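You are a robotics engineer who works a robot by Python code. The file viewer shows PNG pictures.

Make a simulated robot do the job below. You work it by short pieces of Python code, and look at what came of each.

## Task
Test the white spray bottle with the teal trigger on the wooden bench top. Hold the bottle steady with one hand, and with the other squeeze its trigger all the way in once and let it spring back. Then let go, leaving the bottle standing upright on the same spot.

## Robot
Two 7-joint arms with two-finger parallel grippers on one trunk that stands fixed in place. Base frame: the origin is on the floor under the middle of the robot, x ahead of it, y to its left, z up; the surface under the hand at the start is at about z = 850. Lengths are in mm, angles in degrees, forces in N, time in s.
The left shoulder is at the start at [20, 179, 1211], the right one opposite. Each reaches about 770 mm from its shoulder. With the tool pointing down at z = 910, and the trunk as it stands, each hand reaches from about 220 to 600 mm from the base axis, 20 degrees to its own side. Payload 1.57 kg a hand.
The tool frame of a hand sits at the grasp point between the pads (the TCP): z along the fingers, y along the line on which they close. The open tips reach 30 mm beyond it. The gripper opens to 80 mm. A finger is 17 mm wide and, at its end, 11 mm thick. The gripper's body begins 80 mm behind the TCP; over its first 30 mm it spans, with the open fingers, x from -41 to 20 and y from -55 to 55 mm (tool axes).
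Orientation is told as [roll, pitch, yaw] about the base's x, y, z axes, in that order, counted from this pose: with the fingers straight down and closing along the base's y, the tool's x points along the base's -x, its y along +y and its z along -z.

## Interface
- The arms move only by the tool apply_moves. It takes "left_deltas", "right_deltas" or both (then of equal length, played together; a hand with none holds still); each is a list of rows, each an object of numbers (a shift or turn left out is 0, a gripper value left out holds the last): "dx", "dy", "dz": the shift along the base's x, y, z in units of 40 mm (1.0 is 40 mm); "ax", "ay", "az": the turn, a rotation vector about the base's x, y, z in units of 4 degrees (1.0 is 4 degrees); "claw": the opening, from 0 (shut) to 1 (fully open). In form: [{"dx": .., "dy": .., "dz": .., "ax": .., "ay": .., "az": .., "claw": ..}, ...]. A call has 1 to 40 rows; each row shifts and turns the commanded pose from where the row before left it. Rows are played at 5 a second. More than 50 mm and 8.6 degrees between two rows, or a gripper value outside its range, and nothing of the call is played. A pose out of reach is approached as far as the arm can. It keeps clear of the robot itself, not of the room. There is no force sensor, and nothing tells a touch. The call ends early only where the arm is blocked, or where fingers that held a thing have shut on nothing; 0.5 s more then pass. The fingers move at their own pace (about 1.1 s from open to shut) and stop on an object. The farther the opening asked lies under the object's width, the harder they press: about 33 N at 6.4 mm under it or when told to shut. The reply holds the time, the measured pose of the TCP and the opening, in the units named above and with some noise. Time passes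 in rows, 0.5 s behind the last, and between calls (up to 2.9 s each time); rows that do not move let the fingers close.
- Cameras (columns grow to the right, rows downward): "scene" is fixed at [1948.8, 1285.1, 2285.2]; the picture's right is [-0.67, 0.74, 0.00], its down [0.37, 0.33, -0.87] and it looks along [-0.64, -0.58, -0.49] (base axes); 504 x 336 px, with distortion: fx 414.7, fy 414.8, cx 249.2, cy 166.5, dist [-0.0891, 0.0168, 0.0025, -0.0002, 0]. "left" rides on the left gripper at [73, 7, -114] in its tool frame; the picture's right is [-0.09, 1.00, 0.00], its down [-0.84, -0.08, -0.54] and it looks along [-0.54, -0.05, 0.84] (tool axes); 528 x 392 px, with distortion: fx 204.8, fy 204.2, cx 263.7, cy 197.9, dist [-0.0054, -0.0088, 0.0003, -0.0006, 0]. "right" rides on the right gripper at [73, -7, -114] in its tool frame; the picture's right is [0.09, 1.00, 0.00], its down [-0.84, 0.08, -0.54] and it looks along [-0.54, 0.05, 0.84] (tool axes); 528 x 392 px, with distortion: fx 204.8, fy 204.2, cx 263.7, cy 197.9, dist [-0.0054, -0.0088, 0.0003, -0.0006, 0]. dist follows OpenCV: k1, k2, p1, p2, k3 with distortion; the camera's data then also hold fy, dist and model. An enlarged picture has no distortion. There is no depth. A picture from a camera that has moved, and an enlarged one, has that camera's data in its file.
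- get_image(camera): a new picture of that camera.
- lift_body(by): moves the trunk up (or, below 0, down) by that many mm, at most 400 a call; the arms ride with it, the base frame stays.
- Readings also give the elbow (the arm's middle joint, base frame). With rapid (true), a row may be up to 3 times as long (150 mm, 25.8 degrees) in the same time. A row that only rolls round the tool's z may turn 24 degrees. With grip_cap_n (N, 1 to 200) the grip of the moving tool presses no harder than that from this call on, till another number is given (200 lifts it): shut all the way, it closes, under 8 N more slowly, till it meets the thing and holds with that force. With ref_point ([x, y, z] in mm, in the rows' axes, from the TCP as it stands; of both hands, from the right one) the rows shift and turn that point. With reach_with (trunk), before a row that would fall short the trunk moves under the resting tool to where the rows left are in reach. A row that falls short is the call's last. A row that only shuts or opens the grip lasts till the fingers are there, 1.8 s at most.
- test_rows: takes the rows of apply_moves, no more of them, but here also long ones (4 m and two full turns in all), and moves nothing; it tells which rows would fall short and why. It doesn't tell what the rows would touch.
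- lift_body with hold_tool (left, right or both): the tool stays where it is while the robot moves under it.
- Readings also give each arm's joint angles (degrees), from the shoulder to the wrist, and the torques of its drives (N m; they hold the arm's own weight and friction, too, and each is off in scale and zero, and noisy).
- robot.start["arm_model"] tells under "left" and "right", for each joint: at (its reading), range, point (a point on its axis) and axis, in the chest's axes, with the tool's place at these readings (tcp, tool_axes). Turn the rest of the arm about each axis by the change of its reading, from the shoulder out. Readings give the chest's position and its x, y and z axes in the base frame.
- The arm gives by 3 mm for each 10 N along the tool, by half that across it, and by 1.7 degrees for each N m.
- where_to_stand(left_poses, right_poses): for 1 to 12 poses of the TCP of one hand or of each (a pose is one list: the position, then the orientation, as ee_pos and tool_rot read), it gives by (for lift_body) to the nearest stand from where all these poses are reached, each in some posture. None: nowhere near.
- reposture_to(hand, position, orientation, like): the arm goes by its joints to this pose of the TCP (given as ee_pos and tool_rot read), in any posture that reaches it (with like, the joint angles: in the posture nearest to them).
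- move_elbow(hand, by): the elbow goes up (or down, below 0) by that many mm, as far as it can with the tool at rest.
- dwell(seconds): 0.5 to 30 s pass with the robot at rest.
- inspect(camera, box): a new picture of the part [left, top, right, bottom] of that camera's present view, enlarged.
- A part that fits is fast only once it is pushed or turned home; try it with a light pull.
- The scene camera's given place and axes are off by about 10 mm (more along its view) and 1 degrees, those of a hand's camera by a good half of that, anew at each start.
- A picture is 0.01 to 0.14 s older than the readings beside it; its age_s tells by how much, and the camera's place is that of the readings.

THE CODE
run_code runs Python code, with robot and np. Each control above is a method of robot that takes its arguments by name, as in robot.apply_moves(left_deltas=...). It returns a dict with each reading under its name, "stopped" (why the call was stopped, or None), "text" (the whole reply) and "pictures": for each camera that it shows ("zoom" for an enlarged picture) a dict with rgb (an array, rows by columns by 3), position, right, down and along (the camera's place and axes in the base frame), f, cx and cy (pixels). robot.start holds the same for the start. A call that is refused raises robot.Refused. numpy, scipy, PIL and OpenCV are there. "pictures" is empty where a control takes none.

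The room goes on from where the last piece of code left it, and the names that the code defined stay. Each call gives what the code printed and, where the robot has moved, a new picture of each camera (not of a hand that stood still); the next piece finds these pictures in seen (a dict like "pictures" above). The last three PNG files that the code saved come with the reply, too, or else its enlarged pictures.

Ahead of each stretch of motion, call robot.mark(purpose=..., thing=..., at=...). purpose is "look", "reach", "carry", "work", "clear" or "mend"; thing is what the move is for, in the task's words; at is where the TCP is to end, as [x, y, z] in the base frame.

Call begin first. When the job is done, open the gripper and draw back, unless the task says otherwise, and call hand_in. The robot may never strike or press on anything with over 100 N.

Request:
begin()

```text
The code runs in /workdir/runs/start0.
time: 0.0
left_ee_pos: [433.2, -32.7, 1185.6]
left_tool_rot: [0.0, 0.1, 0.2]
left_gripper_width: 79.9
left_joint angles: [101.6, 4.0, -68.3, 66.1, 92.0, -115.2, 64.8]
left_joint torques: [12.99, -0.72, 5.51, 0.58, -0.15, 0.03, -0.12]
left_elbow: [305.5, 174.7, 1279.1]
right_ee_pos: [321.2, -348.0, 1096.5]
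right_tool_rot: [0.0, 0.0, -0.1]
right_gripper_width: 80.0
right_joint angles: [61.0, 76.9, -37.0, 112.7, -86.3, 115.2, -146.3]
right_joint torques: [6.88, 4.3, 5.42, 0.21, -0.02, 0.0, -0.03]
right_elbow: [101.4, -459.6, 1187.6]
trunk travel left (down, up): [-264.0, 306.0]
chest position: [-0.6, 0.7, 1210.4]
chest axes: [[1.0, 0.0, 0.0], [0.0, 1.0, 0.0], [0.0, 0.0, 1.0]]
at 0 s; pictures: scene, right, left
```

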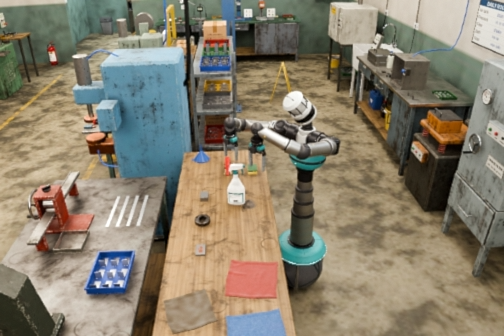

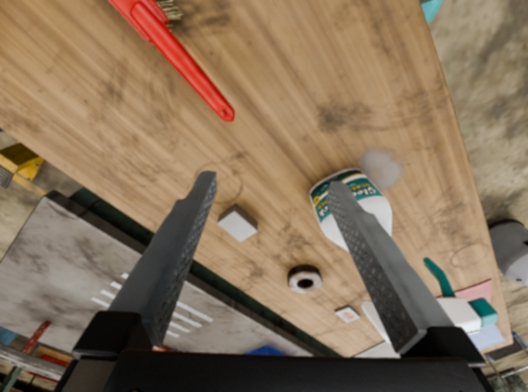

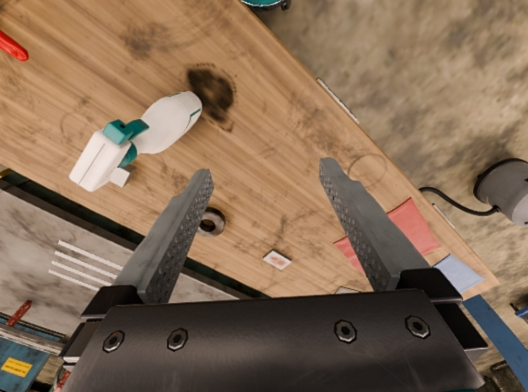

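```python
import json
print(robot.start.keys())
for k,v in robot.start.items():
    if k not in('pictures',): print(k, v)
for k,p in robot.start['pictures'].items():
    print(k,{a:b for a,b in p.items() if a!='rgb'})
z1=robot.inspect(camera='scene',box=[200,140,284,220])
z2=robot.inspect(camera='left',box=[50,70,230,210])
z3=robot.inspect(camera='right',box=[290,150,528,360])
for z in (z1,z2,z3):
    p=z['pictures']['zoom']; print({a:b for a,b in p.items() if a!='rgb'}, p['rgb'].shape)
```

```text
dict_keys(['stopped', 'text', 'time', 'left_ee_pos', 'left_tool_rot', 'left_gripper_width', 'left_joint angles', 'left_joint torques', 'left_elbow', 'right_ee_pos', 'right_tool_rot', 'right_gripper_width', 'right_joint angles', 'right_joint torques', 'right_elbow', 'trunk travel left (down, up)', 'chest position', 'chest axes', 'pictures', 'arm_model'])
stopped None
text time: 0.0
left_ee_pos: [433.2, -32.7, 1185.6]
left_tool_rot: [0.0, 0.1, 0.2]
left_gripper_width: 79.9
left_joint angles: [101.6, 4.0, -68.3, 66.1, 92.0, -115.2, 64.8]
left_joint torques: [12.99, -0.72, 5.51, 0.58, -0.15, 0.03, -0.12]
left_elbow: [305.5, 174.7, 1279.1]
right_ee_pos: [321.2, -348.0, 1096.5]
right_tool_rot: [0.0, 0.0, -0.1]
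right_gripper_width: 80.0
right_joint angles: [61.0, 76.9, -37.0, 112.7, -86.3, 115.2, -146.3]
right_joint torques: [6.88, 4.3, 5.42, 0.21, -0.02, 0.0, -0.03]
right_elbow: [101.4, -459.6, 1187.6]
trunk travel left (down, up): [-264.0, 306.0]
chest position: [-0.6, 0.7, 1210.4]
chest axes: [[1.0, 0.0, 0.0], [0.0, 1.0, 0.0], [0.0, 0.0, 1.0]]
time 0.0
left_ee_pos [433.2, -32.7, 1185.6]
left_tool_rot [0.0, 0.1, 0.2]
left_gripper_width 79.9
left_joint angles [101.6, 4.0, -68.3, 66.1, 92.0, -115.2, 64.8]
left_joint torques [12.99, -0.72, 5.51, 0.58, -0.15, 0.03, -0.12]
left_elbow [305.5, 174.7, 1279.1]
right_ee_pos [321.2, -348.0, 1096.5]
right_tool_rot [0.0, 0.0, -0.1]
right_gripper_width 80.0
right_joint angles [61.0, 76.9, -37.0, 112.7, -86.3, 115.2, -146.3]
right_joint torques [6.88, 4.3, 5.42, 0.21, -0.02, 0.0, -0.03]
right_elbow [101.4, -459.6, 1187.6]
trunk travel left (down, up) [-264.0, 306.0]
chest position [-0.6, 0.7, 1210.4]
chest axes [[1.0, 0.0, 0.0], [0.0, 1.0, 0.0], [0.0, 0.0, 1.0]]
arm_model {'left': {'at': [101.64, 4.03, -68.26, 66.09, 92.01, -115.17, 64.85], 'range': [[-66.0, 170.0], [-23.0, 147.0], [-147.0, 147.0], [2.0, 144.0], [-164.0, 164.0], [-115.0, 115.0], [-172.0, 172.0]], 'point': [[20.0, 113.2, 0.0], [20.0, 179.2, 0.0], [105.4, 185.4, 17.6], [304.2, 173.4, 69.3], [362.8, 115.5, 106.7], [433.4, -34.2, 184.5], [433.4, -34.2, 129.5]], 'axis': [[0.0, -1.0, 0.0], [-0.2018, 0.0, 0.9794], [-0.977, -0.0702, -0.2013], [0.2129, -0.3695, -0.9045], [-0.386, 0.8186, -0.4253], [-0.9045, -0.4265, 0.0], [0.0, 0.0, 1.0]], 'slides': [False, False, False, False, False, False, False], 'tcp': [433.4, -34.2, -25.5], 'tool_axes': [[-1.0, -0.0016, 0.0], [-0.0016, 1.0, 0.0], [0.0, 0.0, -1.0]]}, 'right': {'at': [61.01, 76.85, -36.99, 112.66, -86.32, 115.16, -146.33], 'range':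 [[-66.0, 170.0], [-23.0, 147.0], [-147.0, 147.0], [2.0, 144.0], [-164.0, 164.0], [-115.0, 115.0], [-172.0, 172.0]], 'point': [[20.0, -113.2, 0.0], [20.0, -179.2, 0.0], [37.4, -264.3, -9.6], [103.4, -458.9, -20.4], [183.2, -439.7, 17.9], [320.9, -348.1, 95.6], [320.9, -348.1, 40.6]], 'axis': [[0.0, -1.0, 0.0], [-0.4846, 0.0, -0.8747], [0.1989, -0.9738, -0.1102], [-0.3888, -0.1817, 0.9032], [0.7535, 0.5015, 0.4252], [-0.554, 0.8325, -0.0001], [0.0001, 0.0, -1.0]], 'slides': [False, False, False, False, False, False, False], 'tcp': [321.0, -348.1, -114.4], 'tool_axes': [[-1.0, 0.0004, -0.0001], [0.0004, 1.0, 0.0], [0.0001, 0.0, -1.0]]}}
scene {'position': array([1948.8, 1285.1, 2285.2]), 'right': array([-0.6717,  0.7408,  0.    ]), 'down': array([ 0.3659,  0.3318, -0.8695]), 'along': array([-0.6441, -0.5841, -0.494 ]), 'f': 414.7, 'cx': 249.2, 'cy': 166.5, 'fy': 414.8, 'dist': array([-0.0891,  0.0168,  0.0025, -0.0002,  0.    ]), 'model': 'radial', 'age_s': 0.018}
right {'position': array([ 248.9, -354.9, 1210.7]), 'right': array([-0.0934,  0.9956,  0.0017]), 'down': array([0.8371, 0.0776, 0.5416]), 'along': array([ 0.539 ,  0.052 , -0.8407]), 'f': 204.8, 'cx': 263.7, 'cy': 197.9, 'fy': 204.2, 'dist': array([-0.0054, -0.0088,  0.0003, -0.0006,  0.    ]), 'model': 'radial', 'age_s': 0.023}
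left {'position': array([ 362.,  -28., 1299.]), 'right': array([ 9.110e-02,  9.958e-01, -8.000e-04]), 'down': array([ 0.8373, -0.0761,  0.5415]), 'along': array([ 0.5391, -0.0501, -0.8407]), 'f': 204.8, 'cx': 263.7, 'cy': 197.9, 'fy': 204.2, 'dist': array([-0.0054, -0.0088,  0.0003, -0.0006,  0.    ]), 'model': 'radial', 'age_s': 0.045}
{'position': array([1948.8, 1285.1, 2285.2]), 'right': array([-0.6717,  0.7408,  0.    ]), 'down': array([ 0.3659,  0.3318, -0.8695]), 'along': array([-0.6441, -0.5841, -0.494 ]), 'f': 1716.5, 'cx': 281.9, 'cy': 109.8, 'age_s': 0.018} (332, 504, 3)
{'position': array([ 362.,  -28., 1299.]), 'right': array([ 9.110e-02,  9.958e-01, -8.000e-04]), 'down': array([ 0.8373, -0.0761,  0.5415]), 'along': array([ 0.5391, -0.0501, -0.8407]), 'f': 556.8, 'cx': 608.7, 'cy': 359.4, 'age_s': 0.045} (393, 528, 3)
{'position': array([ 248.9, -354.9, 1210.7]), 'right': array([-0.0934,  0.9956,  0.0017]), 'down': array([0.8371, 0.0776, 0.5416]), 'along': array([ 0.539 ,  0.052 , -0.8407]), 'f': 354.3, 'cx': 2.1, 'cy': 87.0, 'age_s': 0.023} (393, 528, 3)
at 0 s; pictures: 002_zoom.png, 003_zoom.png, 004_zoom.png
```

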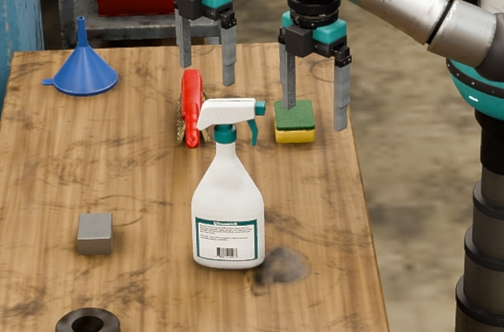

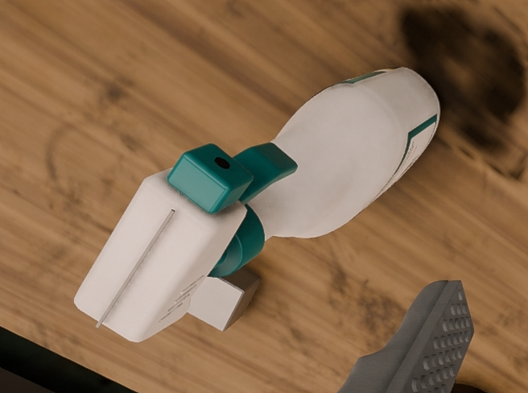

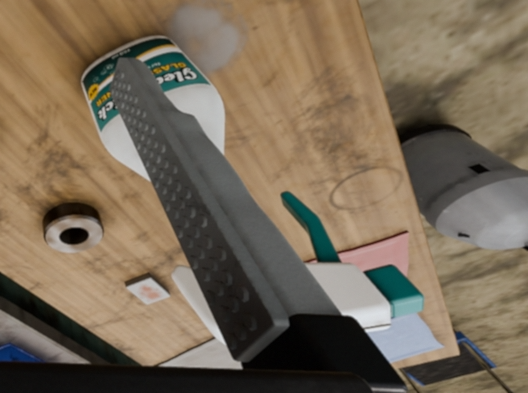

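```python
from PIL import Image
import cv2
zs=robot.inspect(camera='scene',box=[220,152,256,182])['pictures']['zoom']
zs2=robot.inspect(camera='scene',box=[208,156,268,212])['pictures']['zoom']
zl=robot.inspect(camera='left',box=[60,105,170,200])['pictures']['zoom']
zr=robot.inspect(camera='right',box=[350,240,510,360])['pictures']['zoom']
def save(p,name,s=2):
    im=cv2.resize(p['rgb'],None,fx=s,fy=s,interpolation=cv2.INTER_CUBIC)
    Image.fromarray(im).save(name)
for n,p in (('a',zs2),('b',zl),('c',zr)):
    print({a:b for a,b in p.items() if a!='rgb'}, p['rgb'].shape); save(p,n+'.png')
```

```text
{'position': array([1948.8, 1285.1, 2285.2]), 'right': array([-0.6717,  0.7408,  0.    ]), 'down': array([ 0.3659,  0.3318, -0.8695]), 'along': array([-0.6441, -0.5841, -0.494 ]), 'f': 2452.9, 'cx': 318.2, 'cy': 62.2, 'age_s': 0.018} (332, 504, 3)
{'position': array([ 362.,  -28., 1299.]), 'right': array([ 9.110e-02,  9.958e-01, -8.000e-04]), 'down': array([ 0.8373, -0.0761,  0.5415]), 'along': array([ 0.5391, -0.0501, -0.8407]), 'f': 827.5, 'cx': 872.7, 'cy': 384.1, 'age_s': 0.045} (393, 528, 3)
{'position': array([ 248.9, -354.9, 1210.7]), 'right': array([-0.0934,  0.9956,  0.0017]), 'down': array([0.8371, 0.0776, 0.5416]), 'along': array([ 0.539 ,  0.052 , -0.8407]), 'f': 611.9, 'cx': -258.4, 'cy': -125.8, 'age_s': 0.023} (393, 528, 3)
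at 0 s; pictures: a.png, b.png, c.png
```

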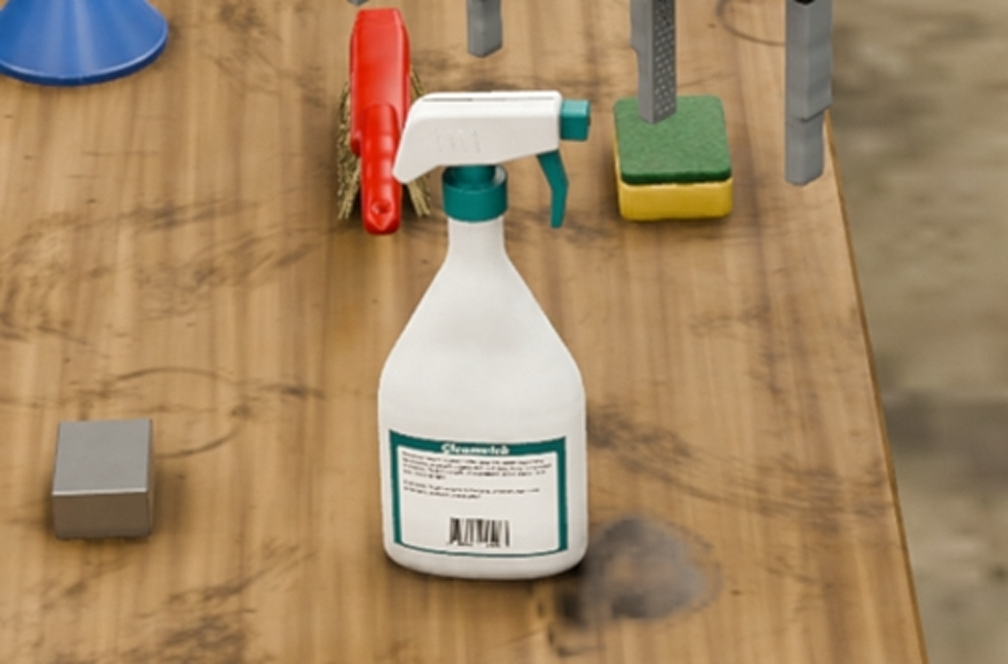

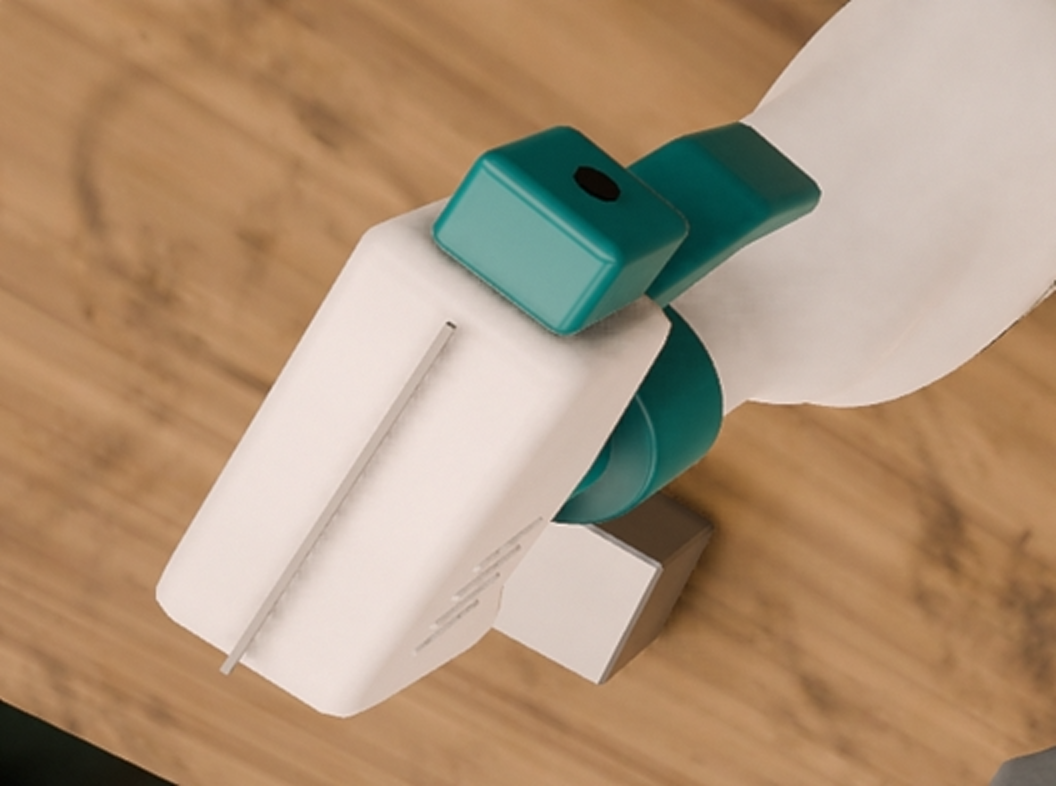

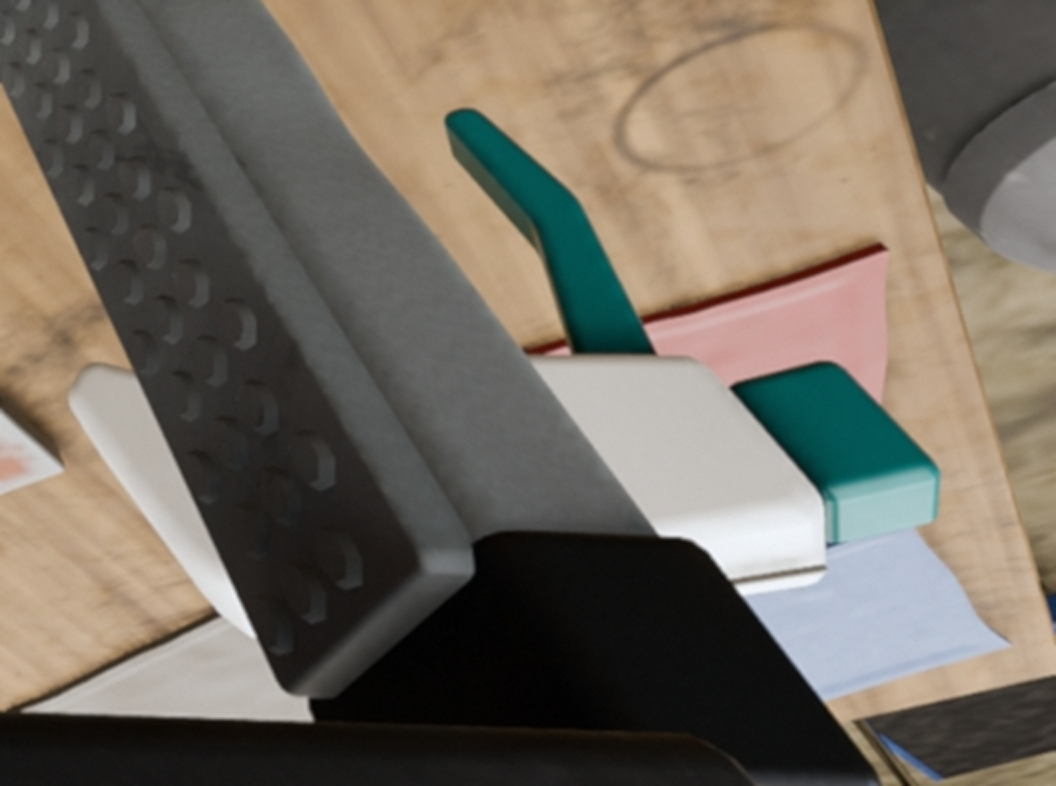

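```python
def ray(p,u,v,s=1):
    u=(u+0.5)/s-0.5; v=(v+0.5)/s-0.5
    if 'dist' in p:
        K=np.array([[p['f'],0,p['cx']],[0,p.get('fy',p['f']),p['cy']],[0,0,1]])
        x,y=cv2.undistortPoints(np.array([[[u,v]]],float),K,np.array(p['dist']))[0,0]
    else:
        x=(u-p['cx'])/p['f']; y=(v-p['cy'])/p['f']
    d=np.array(p['along'])+x*np.array(p['right'])+y*np.array(p['down'])
    return np.array(p['position'],float), d/np.linalg.norm(d)
def tri(*rs):
    A=np.zeros((3,3));b=np.zeros(3)
    for o,d in rs:
        M=np.eye(3)-np.outer(d,d);A+=M;b+=M@o
    X=np.linalg.solve(A,b)
    return X.round(1),[round(float(np.linalg.norm(np.cross(X-o,d))),1) for o,d in rs]
def onz(r,z):
    o,d=r; return (o+d*(z-o[2])/d[2]).round(1)
def proj(p,X,s=1):
    X=np.atleast_2d(X)-np.array(p['position'])
    c=np.stack([X@np.array(p['right']),X@np.array(p['down']),X@np.array(p['along'])],1)
    if 'dist' in p:
        K=np.array([[p['f'],0,p['cx']],[0,p.get('fy',p['f']),p['cy']],[0,0,1]])
        uv=cv2.projectPoints(c,np.zeros(3),np.zeros(3),K,np.array(p['dist']))[0][:,0]
    else:
        uv=np.stack([c[:,0]/c[:,2]*p['f']+p['cx'],c[:,1]/c[:,2]*p['f']+p['cy']],1)
    return (uv+0.5)*s-0.5
pts={'noz top front near':((484,158),(936,470),(588,100)),
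'noz top front far':((612,260),(936,520),(590,115)),
'noz top back near':((436,238),(832,488),(562,100)),
'noz top back far':((566,332),(835,540),(562,115)),
'trig tip near':((745,122),(470,111),(562,218)),
'trig knee near':((688,138),(574,194),(568,178)),
'ridge front':((452,324),(826,568),(548,97)),
}
for k,(l,r,s) in pts.items():
    X,e=tri(ray(zl,*l,2),ray(zr,*r,2))
    print(k,X,e,tri(ray(zl,*l,2),ray(zr,*r,2),ray(zs2,*s,2)),proj(zs2,X,2).round(0),s)
S=robot.start['pictures']
for k,l,r,s in (('ring',(207,225),(304,283),(202,219)),('card',(277,260),(347,315),(200,249)),('brush tip',(25,58),(230,118),(227.5,174))):
    print(k,tri(ray(S['left'],*l),ray(S['right'],*r)),tri(ray(S['left'],*l),ray(S['right'],*r),ray(S['scene'],*s)))
# finger tips in scene
for h in ('left','right'):
    P=np.array(robot.start[h+'_ee_pos'])
    print(h,proj(zs2,[P+[0,45,-30],P+[0,-45,-30]],2))
```

```text
noz top front near [ 389.8 -156.6 1129.7] [1.8, 1.8] (array([ 396.9, -152.6, 1117.1]), [12.3, 10.6, 17.2]) [[595.  35.]] (588, 100)
noz top front far [ 400.6 -148.5 1130. ] [2.0, 2.0] (array([ 407.8, -143.5, 1117.1]), [12.7, 10.9, 17.5]) [[592.  48.]] (590, 115)
noz top back near [ 396.5 -165.5 1129.2] [1.4, 1.4] (array([ 404.3, -162.1, 1116.6]), [12.3, 10.7, 17.2]) [[572.  35.]] (562, 100)
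noz top back far [ 407.5 -157.2 1129.6] [2.0, 2.0] (array([ 415.5, -153.2, 1116.5]), [12.5, 11.3, 17.4]) [[569.  48.]] (562, 115)
trig tip near [ 398.6 -167.4 1065.5] [2.0, 2.0] (array([ 407. , -162.7, 1048.9]), [14.3, 10.6, 16.1]) [[567. 148.]] (562, 218)
trig knee near [ 396.8 -164.3 1083.9] [1.7, 1.7] (array([ 404.2, -160.3, 1070.1]), [12.3, 9.6, 14.8]) [[574. 116.]] (568, 178)
ridge front [ 404.6 -165.  1134.3] [2.3, 2.3] (array([ 412.9, -162.4, 1121.7]), [12.0, 11.5, 17.3]) [[562.  32.]] (548, 97)
ring (array([ 697.3, -208.4,  890.8]), [2.9, 2.9]) (array([ 717.6, -204.5,  867.3]), [13.0, 10.5, 13.3])
card (array([868.9, -34.7, 874.4]), [3.3, 3.3]) (array([893.2, -25. , 854.9]), [9.4, 9.0, 8.4])
brush tip (array([ 309.7, -393.1,  928.1]), [0.0, 0.0]) (array([ 311.3, -397.2,  908.4]), [11.4, 2.9, 10.3])
left [[798.73842821 136.34594777]
 [654.72392452  73.21973899]]
right [[478.56317195   5.37363554]
 [357.38870092 -47.92831621]]
at 0 s; pictures: none, as the robot has not moved
```

```python
def mosaic(cam,nx=3,ny=3,region=None):
    W,H=(504,336) if cam=='scene' else (528,392)
    x0,y0,x1,y1=region or (0,0,W,H)
    out=[]
    for i in range(nx):
        for j in range(ny):
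            b=[x0+(x1-x0)*i/nx,y0+(y1-y0)*j/ny,x0+(x1-x0)*(i+1)/nx,y0+(y1-y0)*(j+1)/ny]
            out.append(robot.inspect(camera=cam,box=[int(round(v)) for v in b])['pictures']['zoom'])
    return out
M0={'left':mosaic('left'),'right':mosaic('right'),'scene':mosaic('scene',2,4,(160,140,300,300))}
def ortho(ps,z=850,x0=100,x1=1000,y0=-700,y1=300,res=1):
    xs=np.arange(x0,x1,res);ys=np.arange(y0,y1,res)
    G=np.stack(np.meshgrid(xs,ys,indexing='ij'),-1).reshape(-1,2)
    G=np.c_[G,np.full(len(G),z)].astype(float)
    out=np.zeros((len(xs),len(ys),3),np.uint8)
    for p in ps:
        uv=proj(p,G).reshape(len(xs),len(ys),2).astype(np.float32)
        dep=((G-p['position'])@p['along']).reshape(len(xs),len(ys))
        h,w=p['rgb'].shape[:2]
        m=(uv[...,0]>=0)&(uv[...,0]<=w-1)&(uv[...,1]>=0)&(uv[...,1]<=h-1)&(dep>0)
        im=cv2.remap(p['rgb'],uv[...,0],uv[...,1],cv2.INTER_LINEAR)
        out[m]=im[m]
    return out
O={k:ortho(v) for k,v in M0.items()}
for k in O: Image.fromarray(O[k]).save('o_'+k+'.png')
```

```text
at 0 s; pictures: o_left.png, o_right.png, o_scene.png
```

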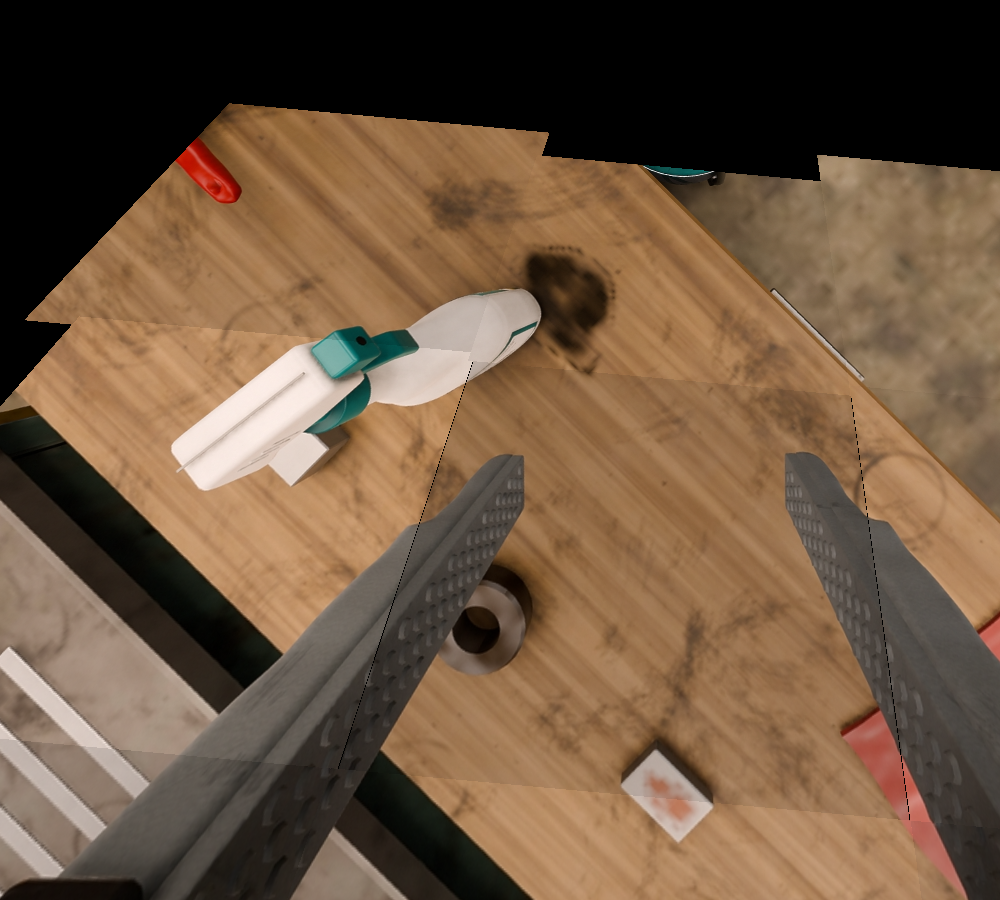

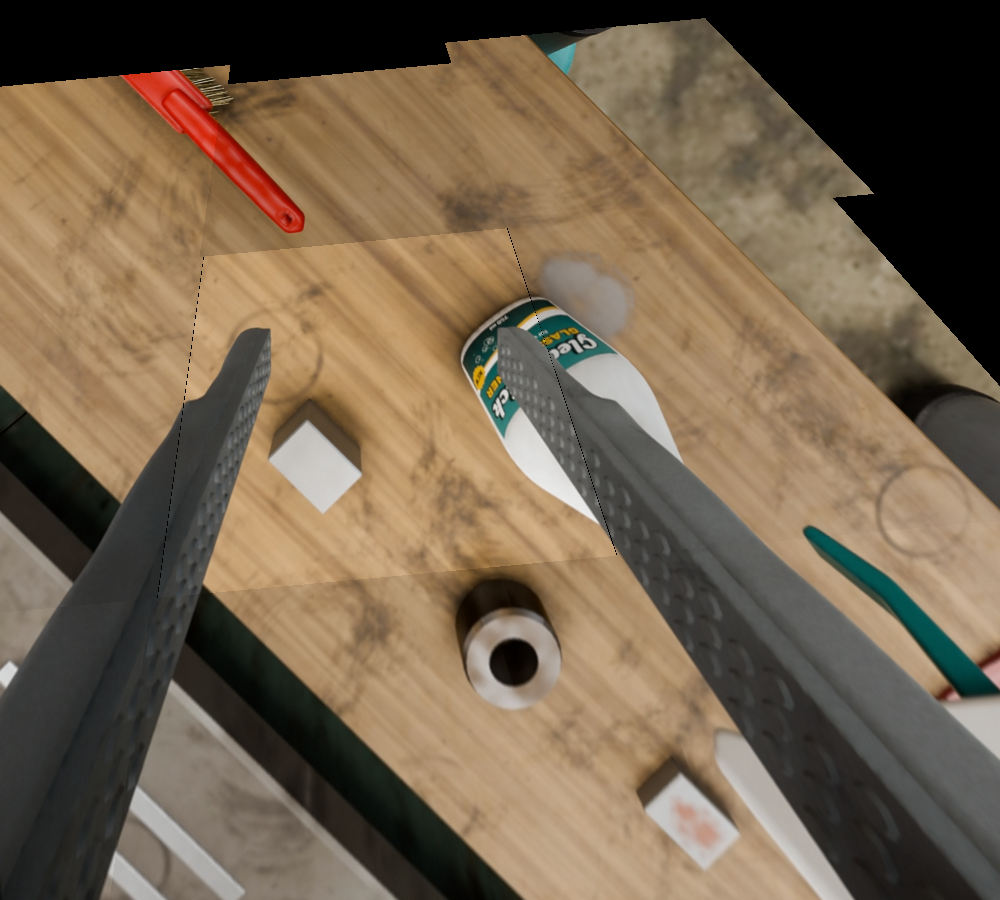

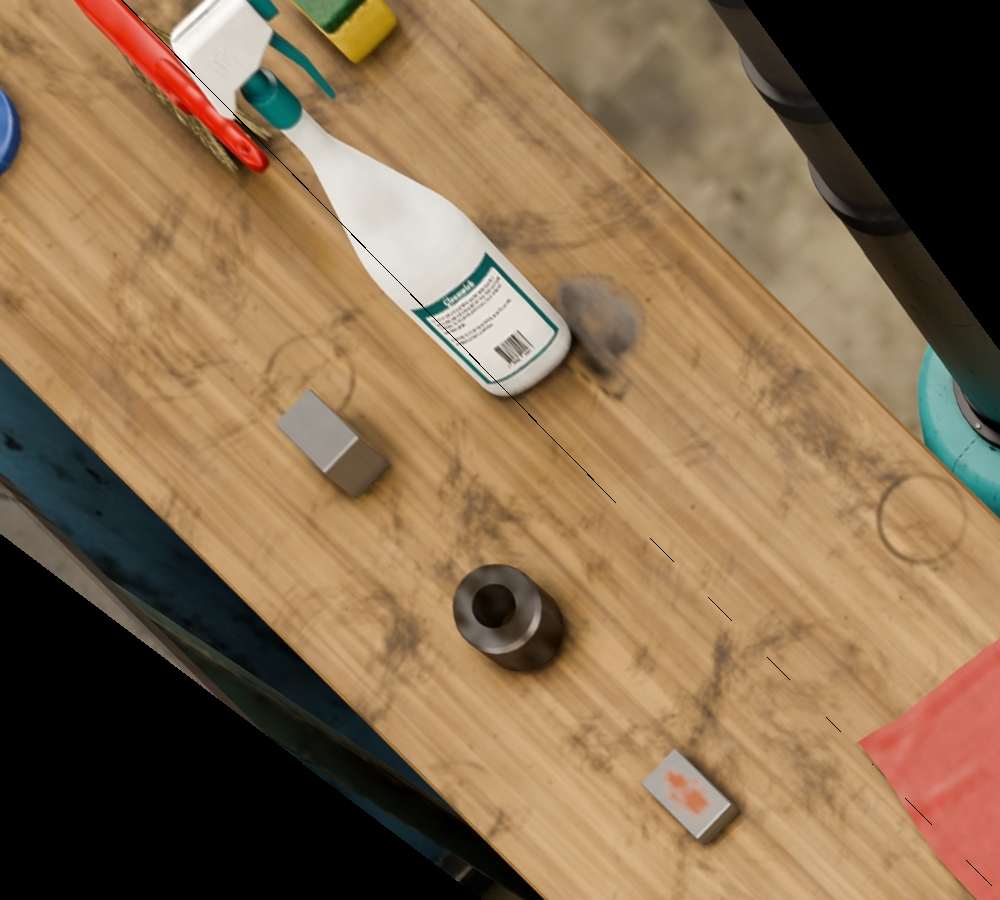

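```python
FL=robot.inspect(camera='left',box=[150,130,390,310])['pictures']['zoom']
FR=robot.inspect(camera='right',box=[150,140,390,320])['pictures']['zoom']
FS=robot.inspect(camera='scene',box=[222,134,270,166])['pictures']['zoom']
save(FL,'a.png',2.5);save(FR,'b.png',2.5);save(FS,'c.png',2.5)
```

```text
at 0 s; pictures: a.png, b.png, c.png
```

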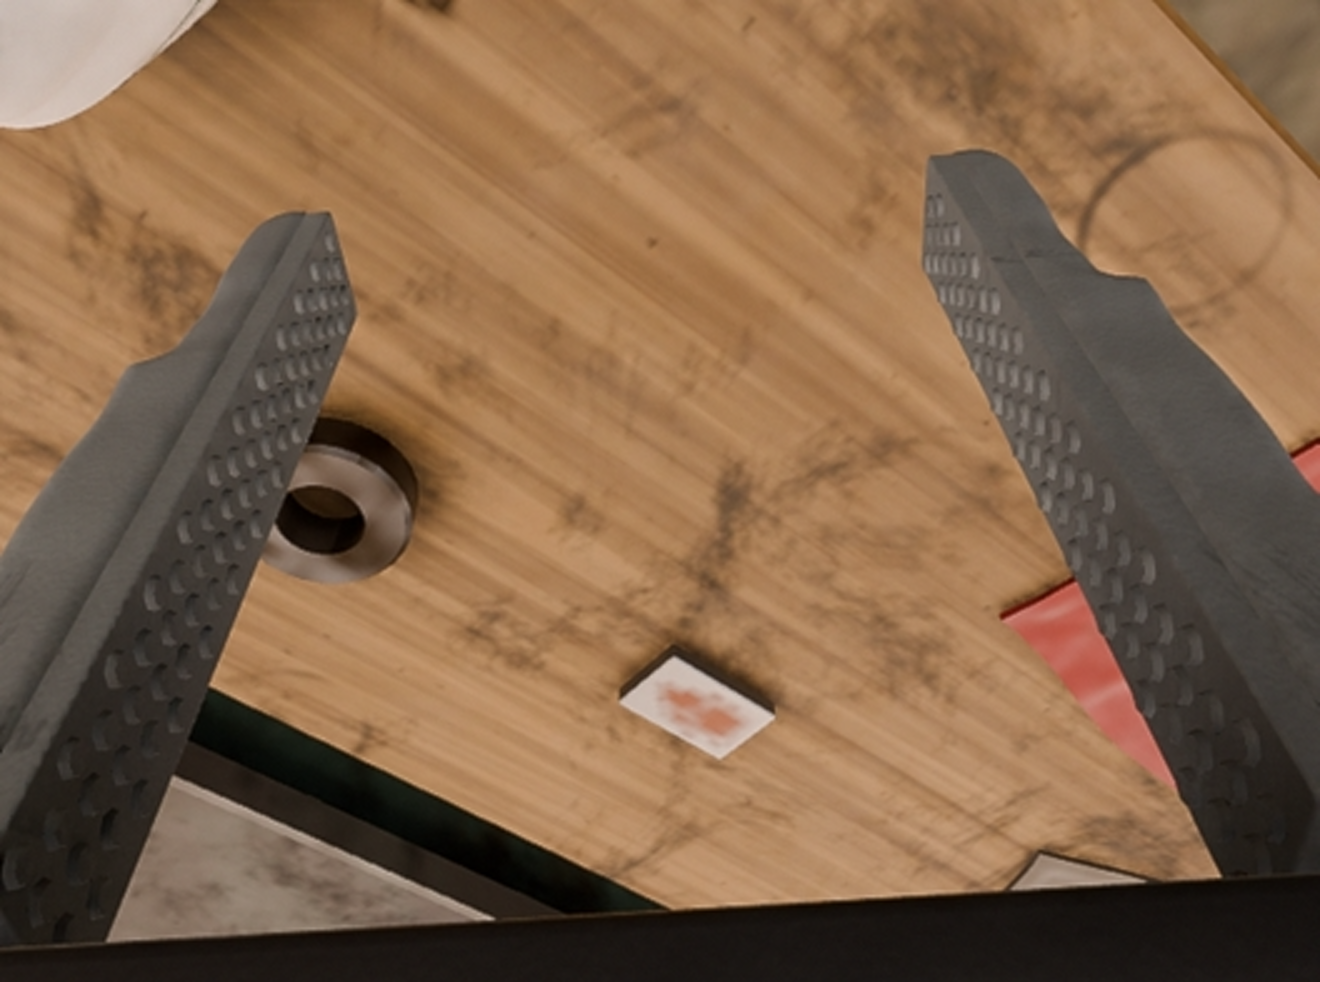

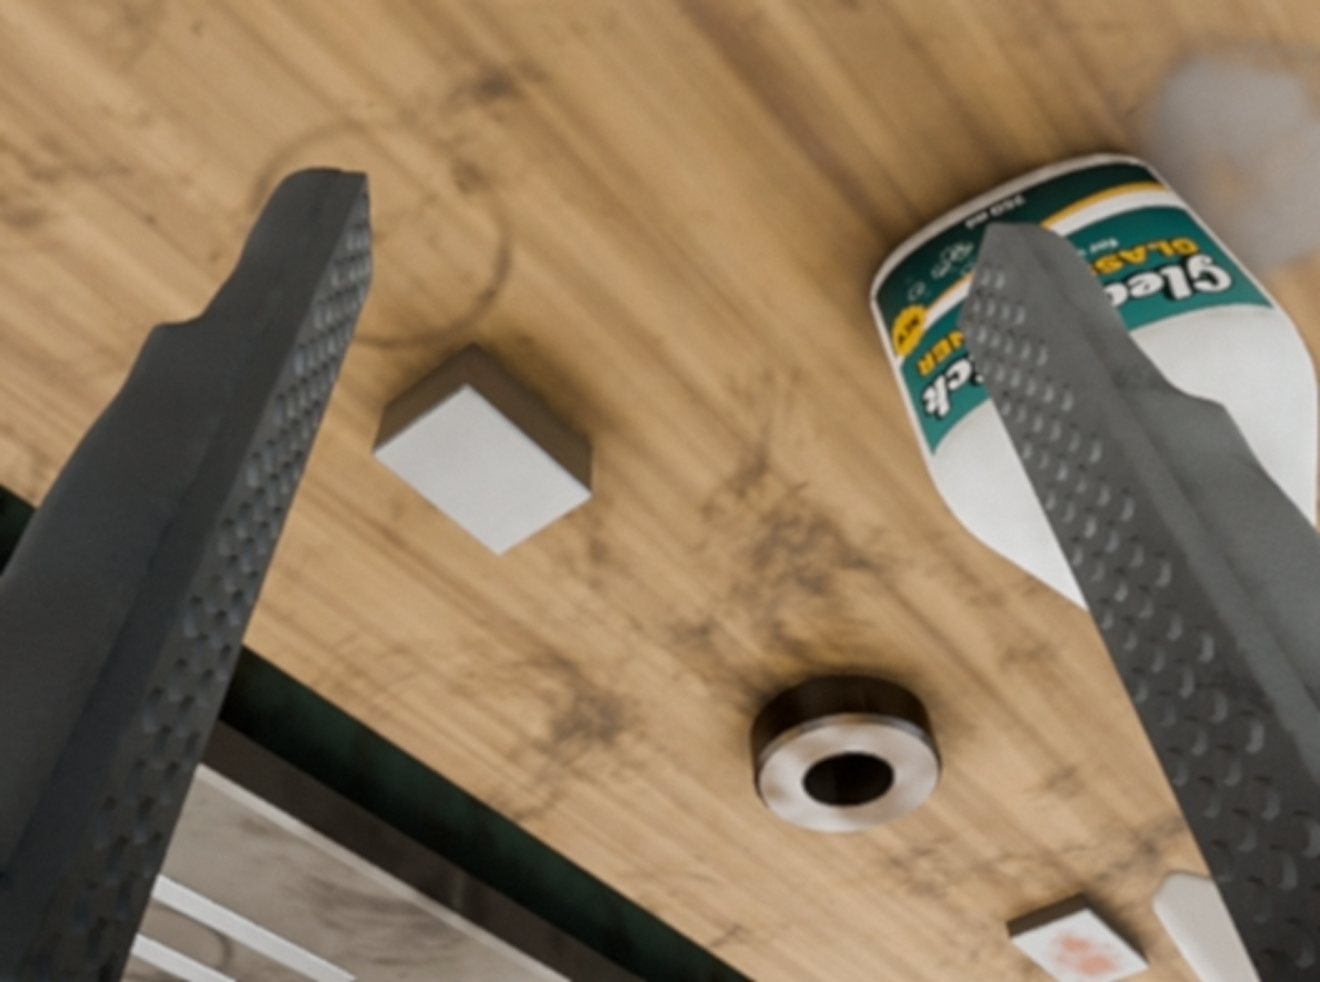

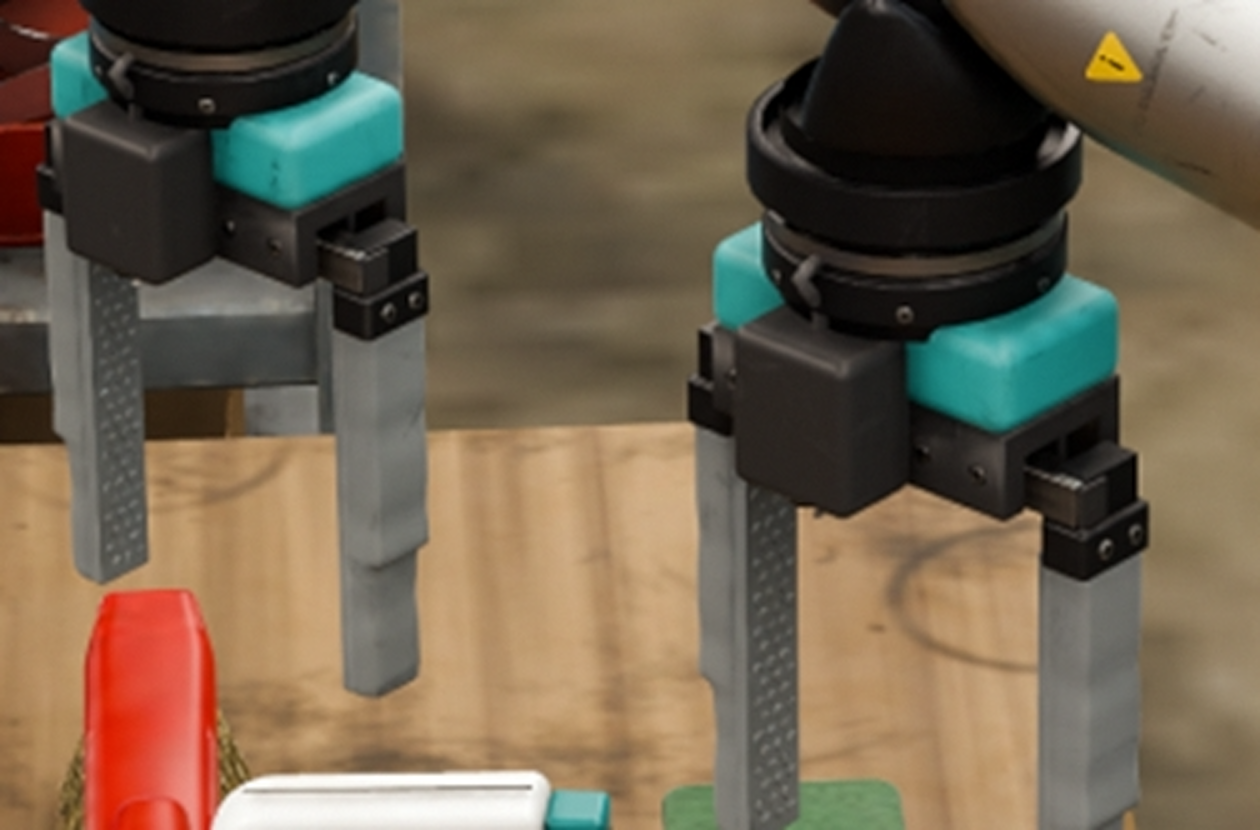

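```python
from scipy.spatial.transform import Rotation as Rot
from scipy.optimize import least_squares
R0=np.diag([-1.,1,-1])
def toolR(rpy): return Rot.from_euler('xyz',rpy,degrees=True).as_matrix()@R0
def rpy_of(R): return Rot.from_matrix(R@R0.T).as_euler('xyz',degrees=True)
def hp(im):
    g=np.log(cv2.cvtColor(im,cv2.COLOR_RGB2GRAY).astype(np.float32)+10)
    return cv2.GaussianBlur(g,(0,0),1.5)-cv2.GaussianBlur(g,(0,0),7)
def woodmask(im):
    h=cv2.cvtColor(cv2.medianBlur(im,5),cv2.COLOR_RGB2HSV)
    return ((h[...,0]>9)&(h[...,0]<21)&(h[...,1]>55)&(h[...,2]>70))
def match(A,B,step=30,w=28,sr=45,th=0.62):
    a,b=hp(cv2.medianBlur(A,3)),hp(cv2.medianBlur(B,3));ma,mb=woodmask(A),woodmask(B);out=[]
    for i in range(w+sr,A.shape[0]-w-sr,step):
        for j in range(w+sr,A.shape[1]-w-sr,step):
            if ma[i-w-8:i+w+9,j-w-8:j+w+9].mean()<0.995: continue
            r=cv2.matchTemplate(b[i-w-sr:i+w+sr+1,j-w-sr:j+w+sr+1],a[i-w:i+w+1,j-w:j+w+1],cv2.TM_CCOEFF_NORMED)
            k=np.unravel_index(r.argmax(),r.shape); m=r.max()
            r2=r.copy(); r2[max(0,k[0]-5):k[0]+6,max(0,k[1]-5):k[1]+6]=-1
            i2,j2=i+k[0]-sr,j+k[1]-sr
            if m>th and m-r2.max()>0.1 and mb[i2-w:i2+w+1,j2-w:j2+w+1].mean()>0.995: out.append((i,j,i2,j2,m))
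    return np.array(out)
mLS=match(O['left'],O['scene']);mRS=match(O['right'],O['scene']);mLR=match(O['left'],O['right'])
print(len(mLS),len(mRS),len(mLR))
def camR(p): 
    M=np.stack([p['right'],p['down'],p['along']],1); U,_,V=np.linalg.svd(M); return U@V
def obs(cam,p,u,v,s=1):
    o,d=ray(p,u,v,s); C=camR(p); return (cam,o,C,C.T@d)
def obsX(cam,p,X):
    o=np.array(p['position'],float);d=np.array(X)-o;d/=np.linalg.norm(d);C=camR(p);return (cam,o,C,C.T@d)
IDX={'left':0,'right':6,'scene':12}
def cray(x,ob):
    cam,o,C,dc=ob;k=IDX[cam]
    return o+C@x[k:k+3], C@Rot.from_rotvec(np.radians(x[k+3:k+6])).apply(dc)
def corr(x,cam,p):
    k=IDX[cam];C=camR(p);q=dict(p);q['position']=p['position']+C@x[k:k+3]
    C2=C@Rot.from_rotvec(np.radians(x[k+3:k+6])).as_matrix();q['right'],q['down'],q['along']=C2.T;return q
plane=[]
for m,a,b in ((mLS,'left','scene'),(mRS,'right','scene'),(mLR,'left','right')):
    for i,j,i2,j2,_ in m:
        plane.append((obsX(a,S[a],[100+i,-700+j,850]),obsX(b,S[b],[100+i2,-700+j2,850])))
PL,RL=np.array(robot.start['left_ee_pos']),toolR(robot.start['left_tool_rot'])
PR,RR=np.array(robot.start['right_ee_pos']),toolR(robot.start['right_tool_rot'])
known=[]
for uv,t in (((329,212),(8.5,-40,30)),((356,316),(-8.5,-40,30)),((929,156),(8.5,40,30)),((923,266),(-8.5,40,30))):
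    known.append((obs('left',FL,*uv,2.5),PL+RL@t,0.7))
for uv,t in (((366,174),(8.5,-40,30)),((372,272),(-8.5,-40,30)),((988,224),(8.5,40,30)),((958,325),(-8.5,40,30))):
    known.append((obs('right',FR,*uv,2.5),PR+RR@t,0.7))
for uv,t in (((102,582),(-8.5,-40,30)),((148,562),(8.5,-40,30)),((344,685),(-8.5,40,30))):
    known.append((obs('scene',FS,*uv,2.5),PR+RR@t,1.2))
for uv,t in (((653,124),(-8.5,-40,30)),((676,114),(8.5,-40,30)),((786,179),(-8.5,40,30))):
    known.append((obs('scene',zs2,*uv,2),PL+RL@t,1.2))
free={k:[obs('left',zl,*l,2),obs('right',zr,*r,2),obs('scene',zs2,*s,2)] for k,(l,r,s) in pts.items()}
def tri0(rs):
    A=np.zeros((3,3));b=np.zeros(3)
    for o,d in rs:
        M=np.eye(3)-np.outer(d,d);A+=M;b+=M@o
    return np.linalg.solve(A,b)
sig=np.array([4,4,8,.5,.5,.5]*2+[8,8,15,.9,.9,.9])
def res(x,split=False):
    r0=list(x[:18]/sig)+[(x[18]-850)/10]
    r1=[];r2=[];r3=[]
    for a,b in plane:
        (o1,d1),(o2,d2)=cray(x,a),cray(x,b)
        r1+=list(((o1+d1*(x[18]-o1[2])/d1[2])-(o2+d2*(x[18]-o2[2])/d2[2]))[:2]/1.5)
    for ob,X,s in known:
        o,d=cray(x,ob); r2+=list(np.cross(X-o,d)/s)
    for k,l in free.items():
        rs=[cray(x,ob) for ob in l];X=tri0(rs)
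        for o,d in rs: r3+=list(np.cross(X-o,d)/1.2)
    if split: return [np.array(r) for r in (r0,r1,r2,r3)]
    return np.array(r0+r1+r2+r3)
sol=least_squares(res,np.r_[np.zeros(18),850],loss='soft_l1');xc=sol.x
print(xc.round(2));print([np.sqrt((r**2).mean()).round(2) for r in res(xc,True)])
print(np.linalg.norm(res(xc,True)[2].reshape(-1,3),axis=1).round(1))
for k,l in free.items(): print(k,tri(*[cray(xc,ob) for ob in l]))
```

```text
140 130 81
[ 1.2200e+00  1.3000e-01  5.5400e+00 -1.0000e-01 -1.2000e-01  1.7000e-01
 -6.4000e+00 -9.3800e+00  1.2430e+01 -3.9000e-01  2.0000e-02 -0.0000e+00
  3.6800e+00 -4.5900e+00 -2.0200e+00  3.8000e-01 -1.6000e-01  5.8000e-01
  8.4923e+02]
[np.float64(0.83), np.float64(2.23), np.float64(0.79), np.float64(0.5)]
[1.2 1.4 0.6 0.8 1.2 1.7 1.6 2.1 0.7 1.8 0.9 1.4 1.8 0.6]
noz top front near (array([ 392.5, -162.2, 1115.6]), [0.5, 0.3, 0.7])
noz top front far (array([ 403.6, -152.6, 1115.9]), [0.5, 0.7, 1.0])
noz top back near (array([ 399.7, -171.8, 1115.2]), [0.6, 1.4, 1.4])
noz top back far (array([ 411.1, -162.3, 1115.4]), [0.2, 0.4, 0.5])
trig tip near (array([ 402.3, -172.3, 1049.6]), [0.7, 0.6, 0.6])
trig knee near (array([ 399.5, -169.9, 1070.1]), [1.4, 0.7, 1.6])
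ridge front (array([ 408.4, -171.8, 1120.4]), [1.3, 1.3, 2.3])
at 0 s; pictures: none, as the robot has not moved
```

```python
np.set_printoptions(suppress=True,precision=2,linewidth=160)
czl,czr,czs=corr(xc,'left',zl),corr(xc,'right',zr),corr(xc,'scene',zs2)
a=onz(ray(czl,452,324,2),1120.4);b=onz(ray(czl,227,672,2),1120.4);print(a,b)
f=(a-b);f/=np.linalg.norm(f);print(f,np.degrees(np.arctan2(f[1],f[0])))
n=np.array([f[1],-f[0],0])
def onplane(r,P,n):
    o,d=r;return o+d*((P-o)@n)/(d@n)
AX=onplane(ray(czs,475.5,225,2),a,n);print('axis',AX);AX[2]=0
def loc(X): return np.array([(X-AX)@f,(X-AX)@n,X[2]]).round(1)
for k,l in free.items(): print(k,loc(tri(*[cray(xc,ob) for ob in l])[0]))
def sideview(p,u0=-70,u1=80,z0=1010,z1=1130,sc=8,off=0,grid=10):
    us=np.arange(u0,u1,1/sc);zz=np.arange(z1,z0,-1/sc)
    G=AX+off*n+us[None,:,None]*f+zz[:,None,None]*np.array([0,0,1.])
    uv=proj(p,G.reshape(-1,3)).reshape(len(zz),len(us),2).astype(np.float32)
    im=cv2.remap(p['rgb'],uv[...,0],uv[...,1],cv2.INTER_CUBIC);ov=im.copy()
    for u in range(u0,u1,grid):
        cv2.line(ov,(int((u-u0)*sc),0),(int((u-u0)*sc),len(zz)),(0,0,255),1)
    for z in range(z0,z1,grid):
        cv2.line(ov,(0,int((z1-z)*sc)),(len(us),int((z1-z)*sc)),(0,0,255),1)
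    im=cv2.addWeighted(im,.65,ov,.35,0)
    for u in range(u0,u1,grid): cv2.putText(im,str(u),(int((u-u0)*sc)+2,12),0,.4,(255,255,0))
    for z in range(z0,z1,grid): cv2.putText(im,str(z),(2,int((z1-z)*sc)-2),0,.4,(255,255,0))
    return im
Image.fromarray(sideview(corr(xc,'scene',zs))).save('a.png')
Image.fromarray(sideview(czs,z0=820,sc=3)).save('b.png')
zlb=robot.inspect(camera='left',box=[120,80,215,160])['pictures']['zoom']
c=corr(xc,'left',zlb);im=cv2.resize(zlb['rgb'],None,fx=2,fy=2,interpolation=cv2.INTER_CUBIC)
t=np.linspace(0,2*np.pi,100)
def se(a,b,z,e=2.5): return AX+np.outer(a*np.sign(np.cos(t))*abs(np.cos(t))**(2/e),f)+np.outer(b*np.sign(np.sin(t))*abs(np.sin(t))**(2/e),n)+[0,0,z]
for z in (855,950):
    cv2.polylines(im,[proj(c,se(52,28,z),2).astype(np.int32)],True,(255,0,0),1)
Image.fromarray(im).save('c.png')
```

```text
[ 407.9 -170.1 1120.4] [ 446.1 -219.2 1120.4]
[-0.61  0.79  0.  ] 127.88306144316556
axis [ 433.48 -202.98 1047.04]
noz top front near [  57.3   -7.3 1115.6]
noz top front far [  58.1    7.4 1115.9]
noz top back near [  45.3   -7.5 1115.2]
noz top back far [  45.8    7.3 1115.4]
trig tip near [  43.4   -5.8 1049.6]
trig knee near [  47.    -6.5 1070.1]
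ridge front [  40.    -0.6 1120.4]
at 0 s; pictures: a.png, b.png, c.png
```

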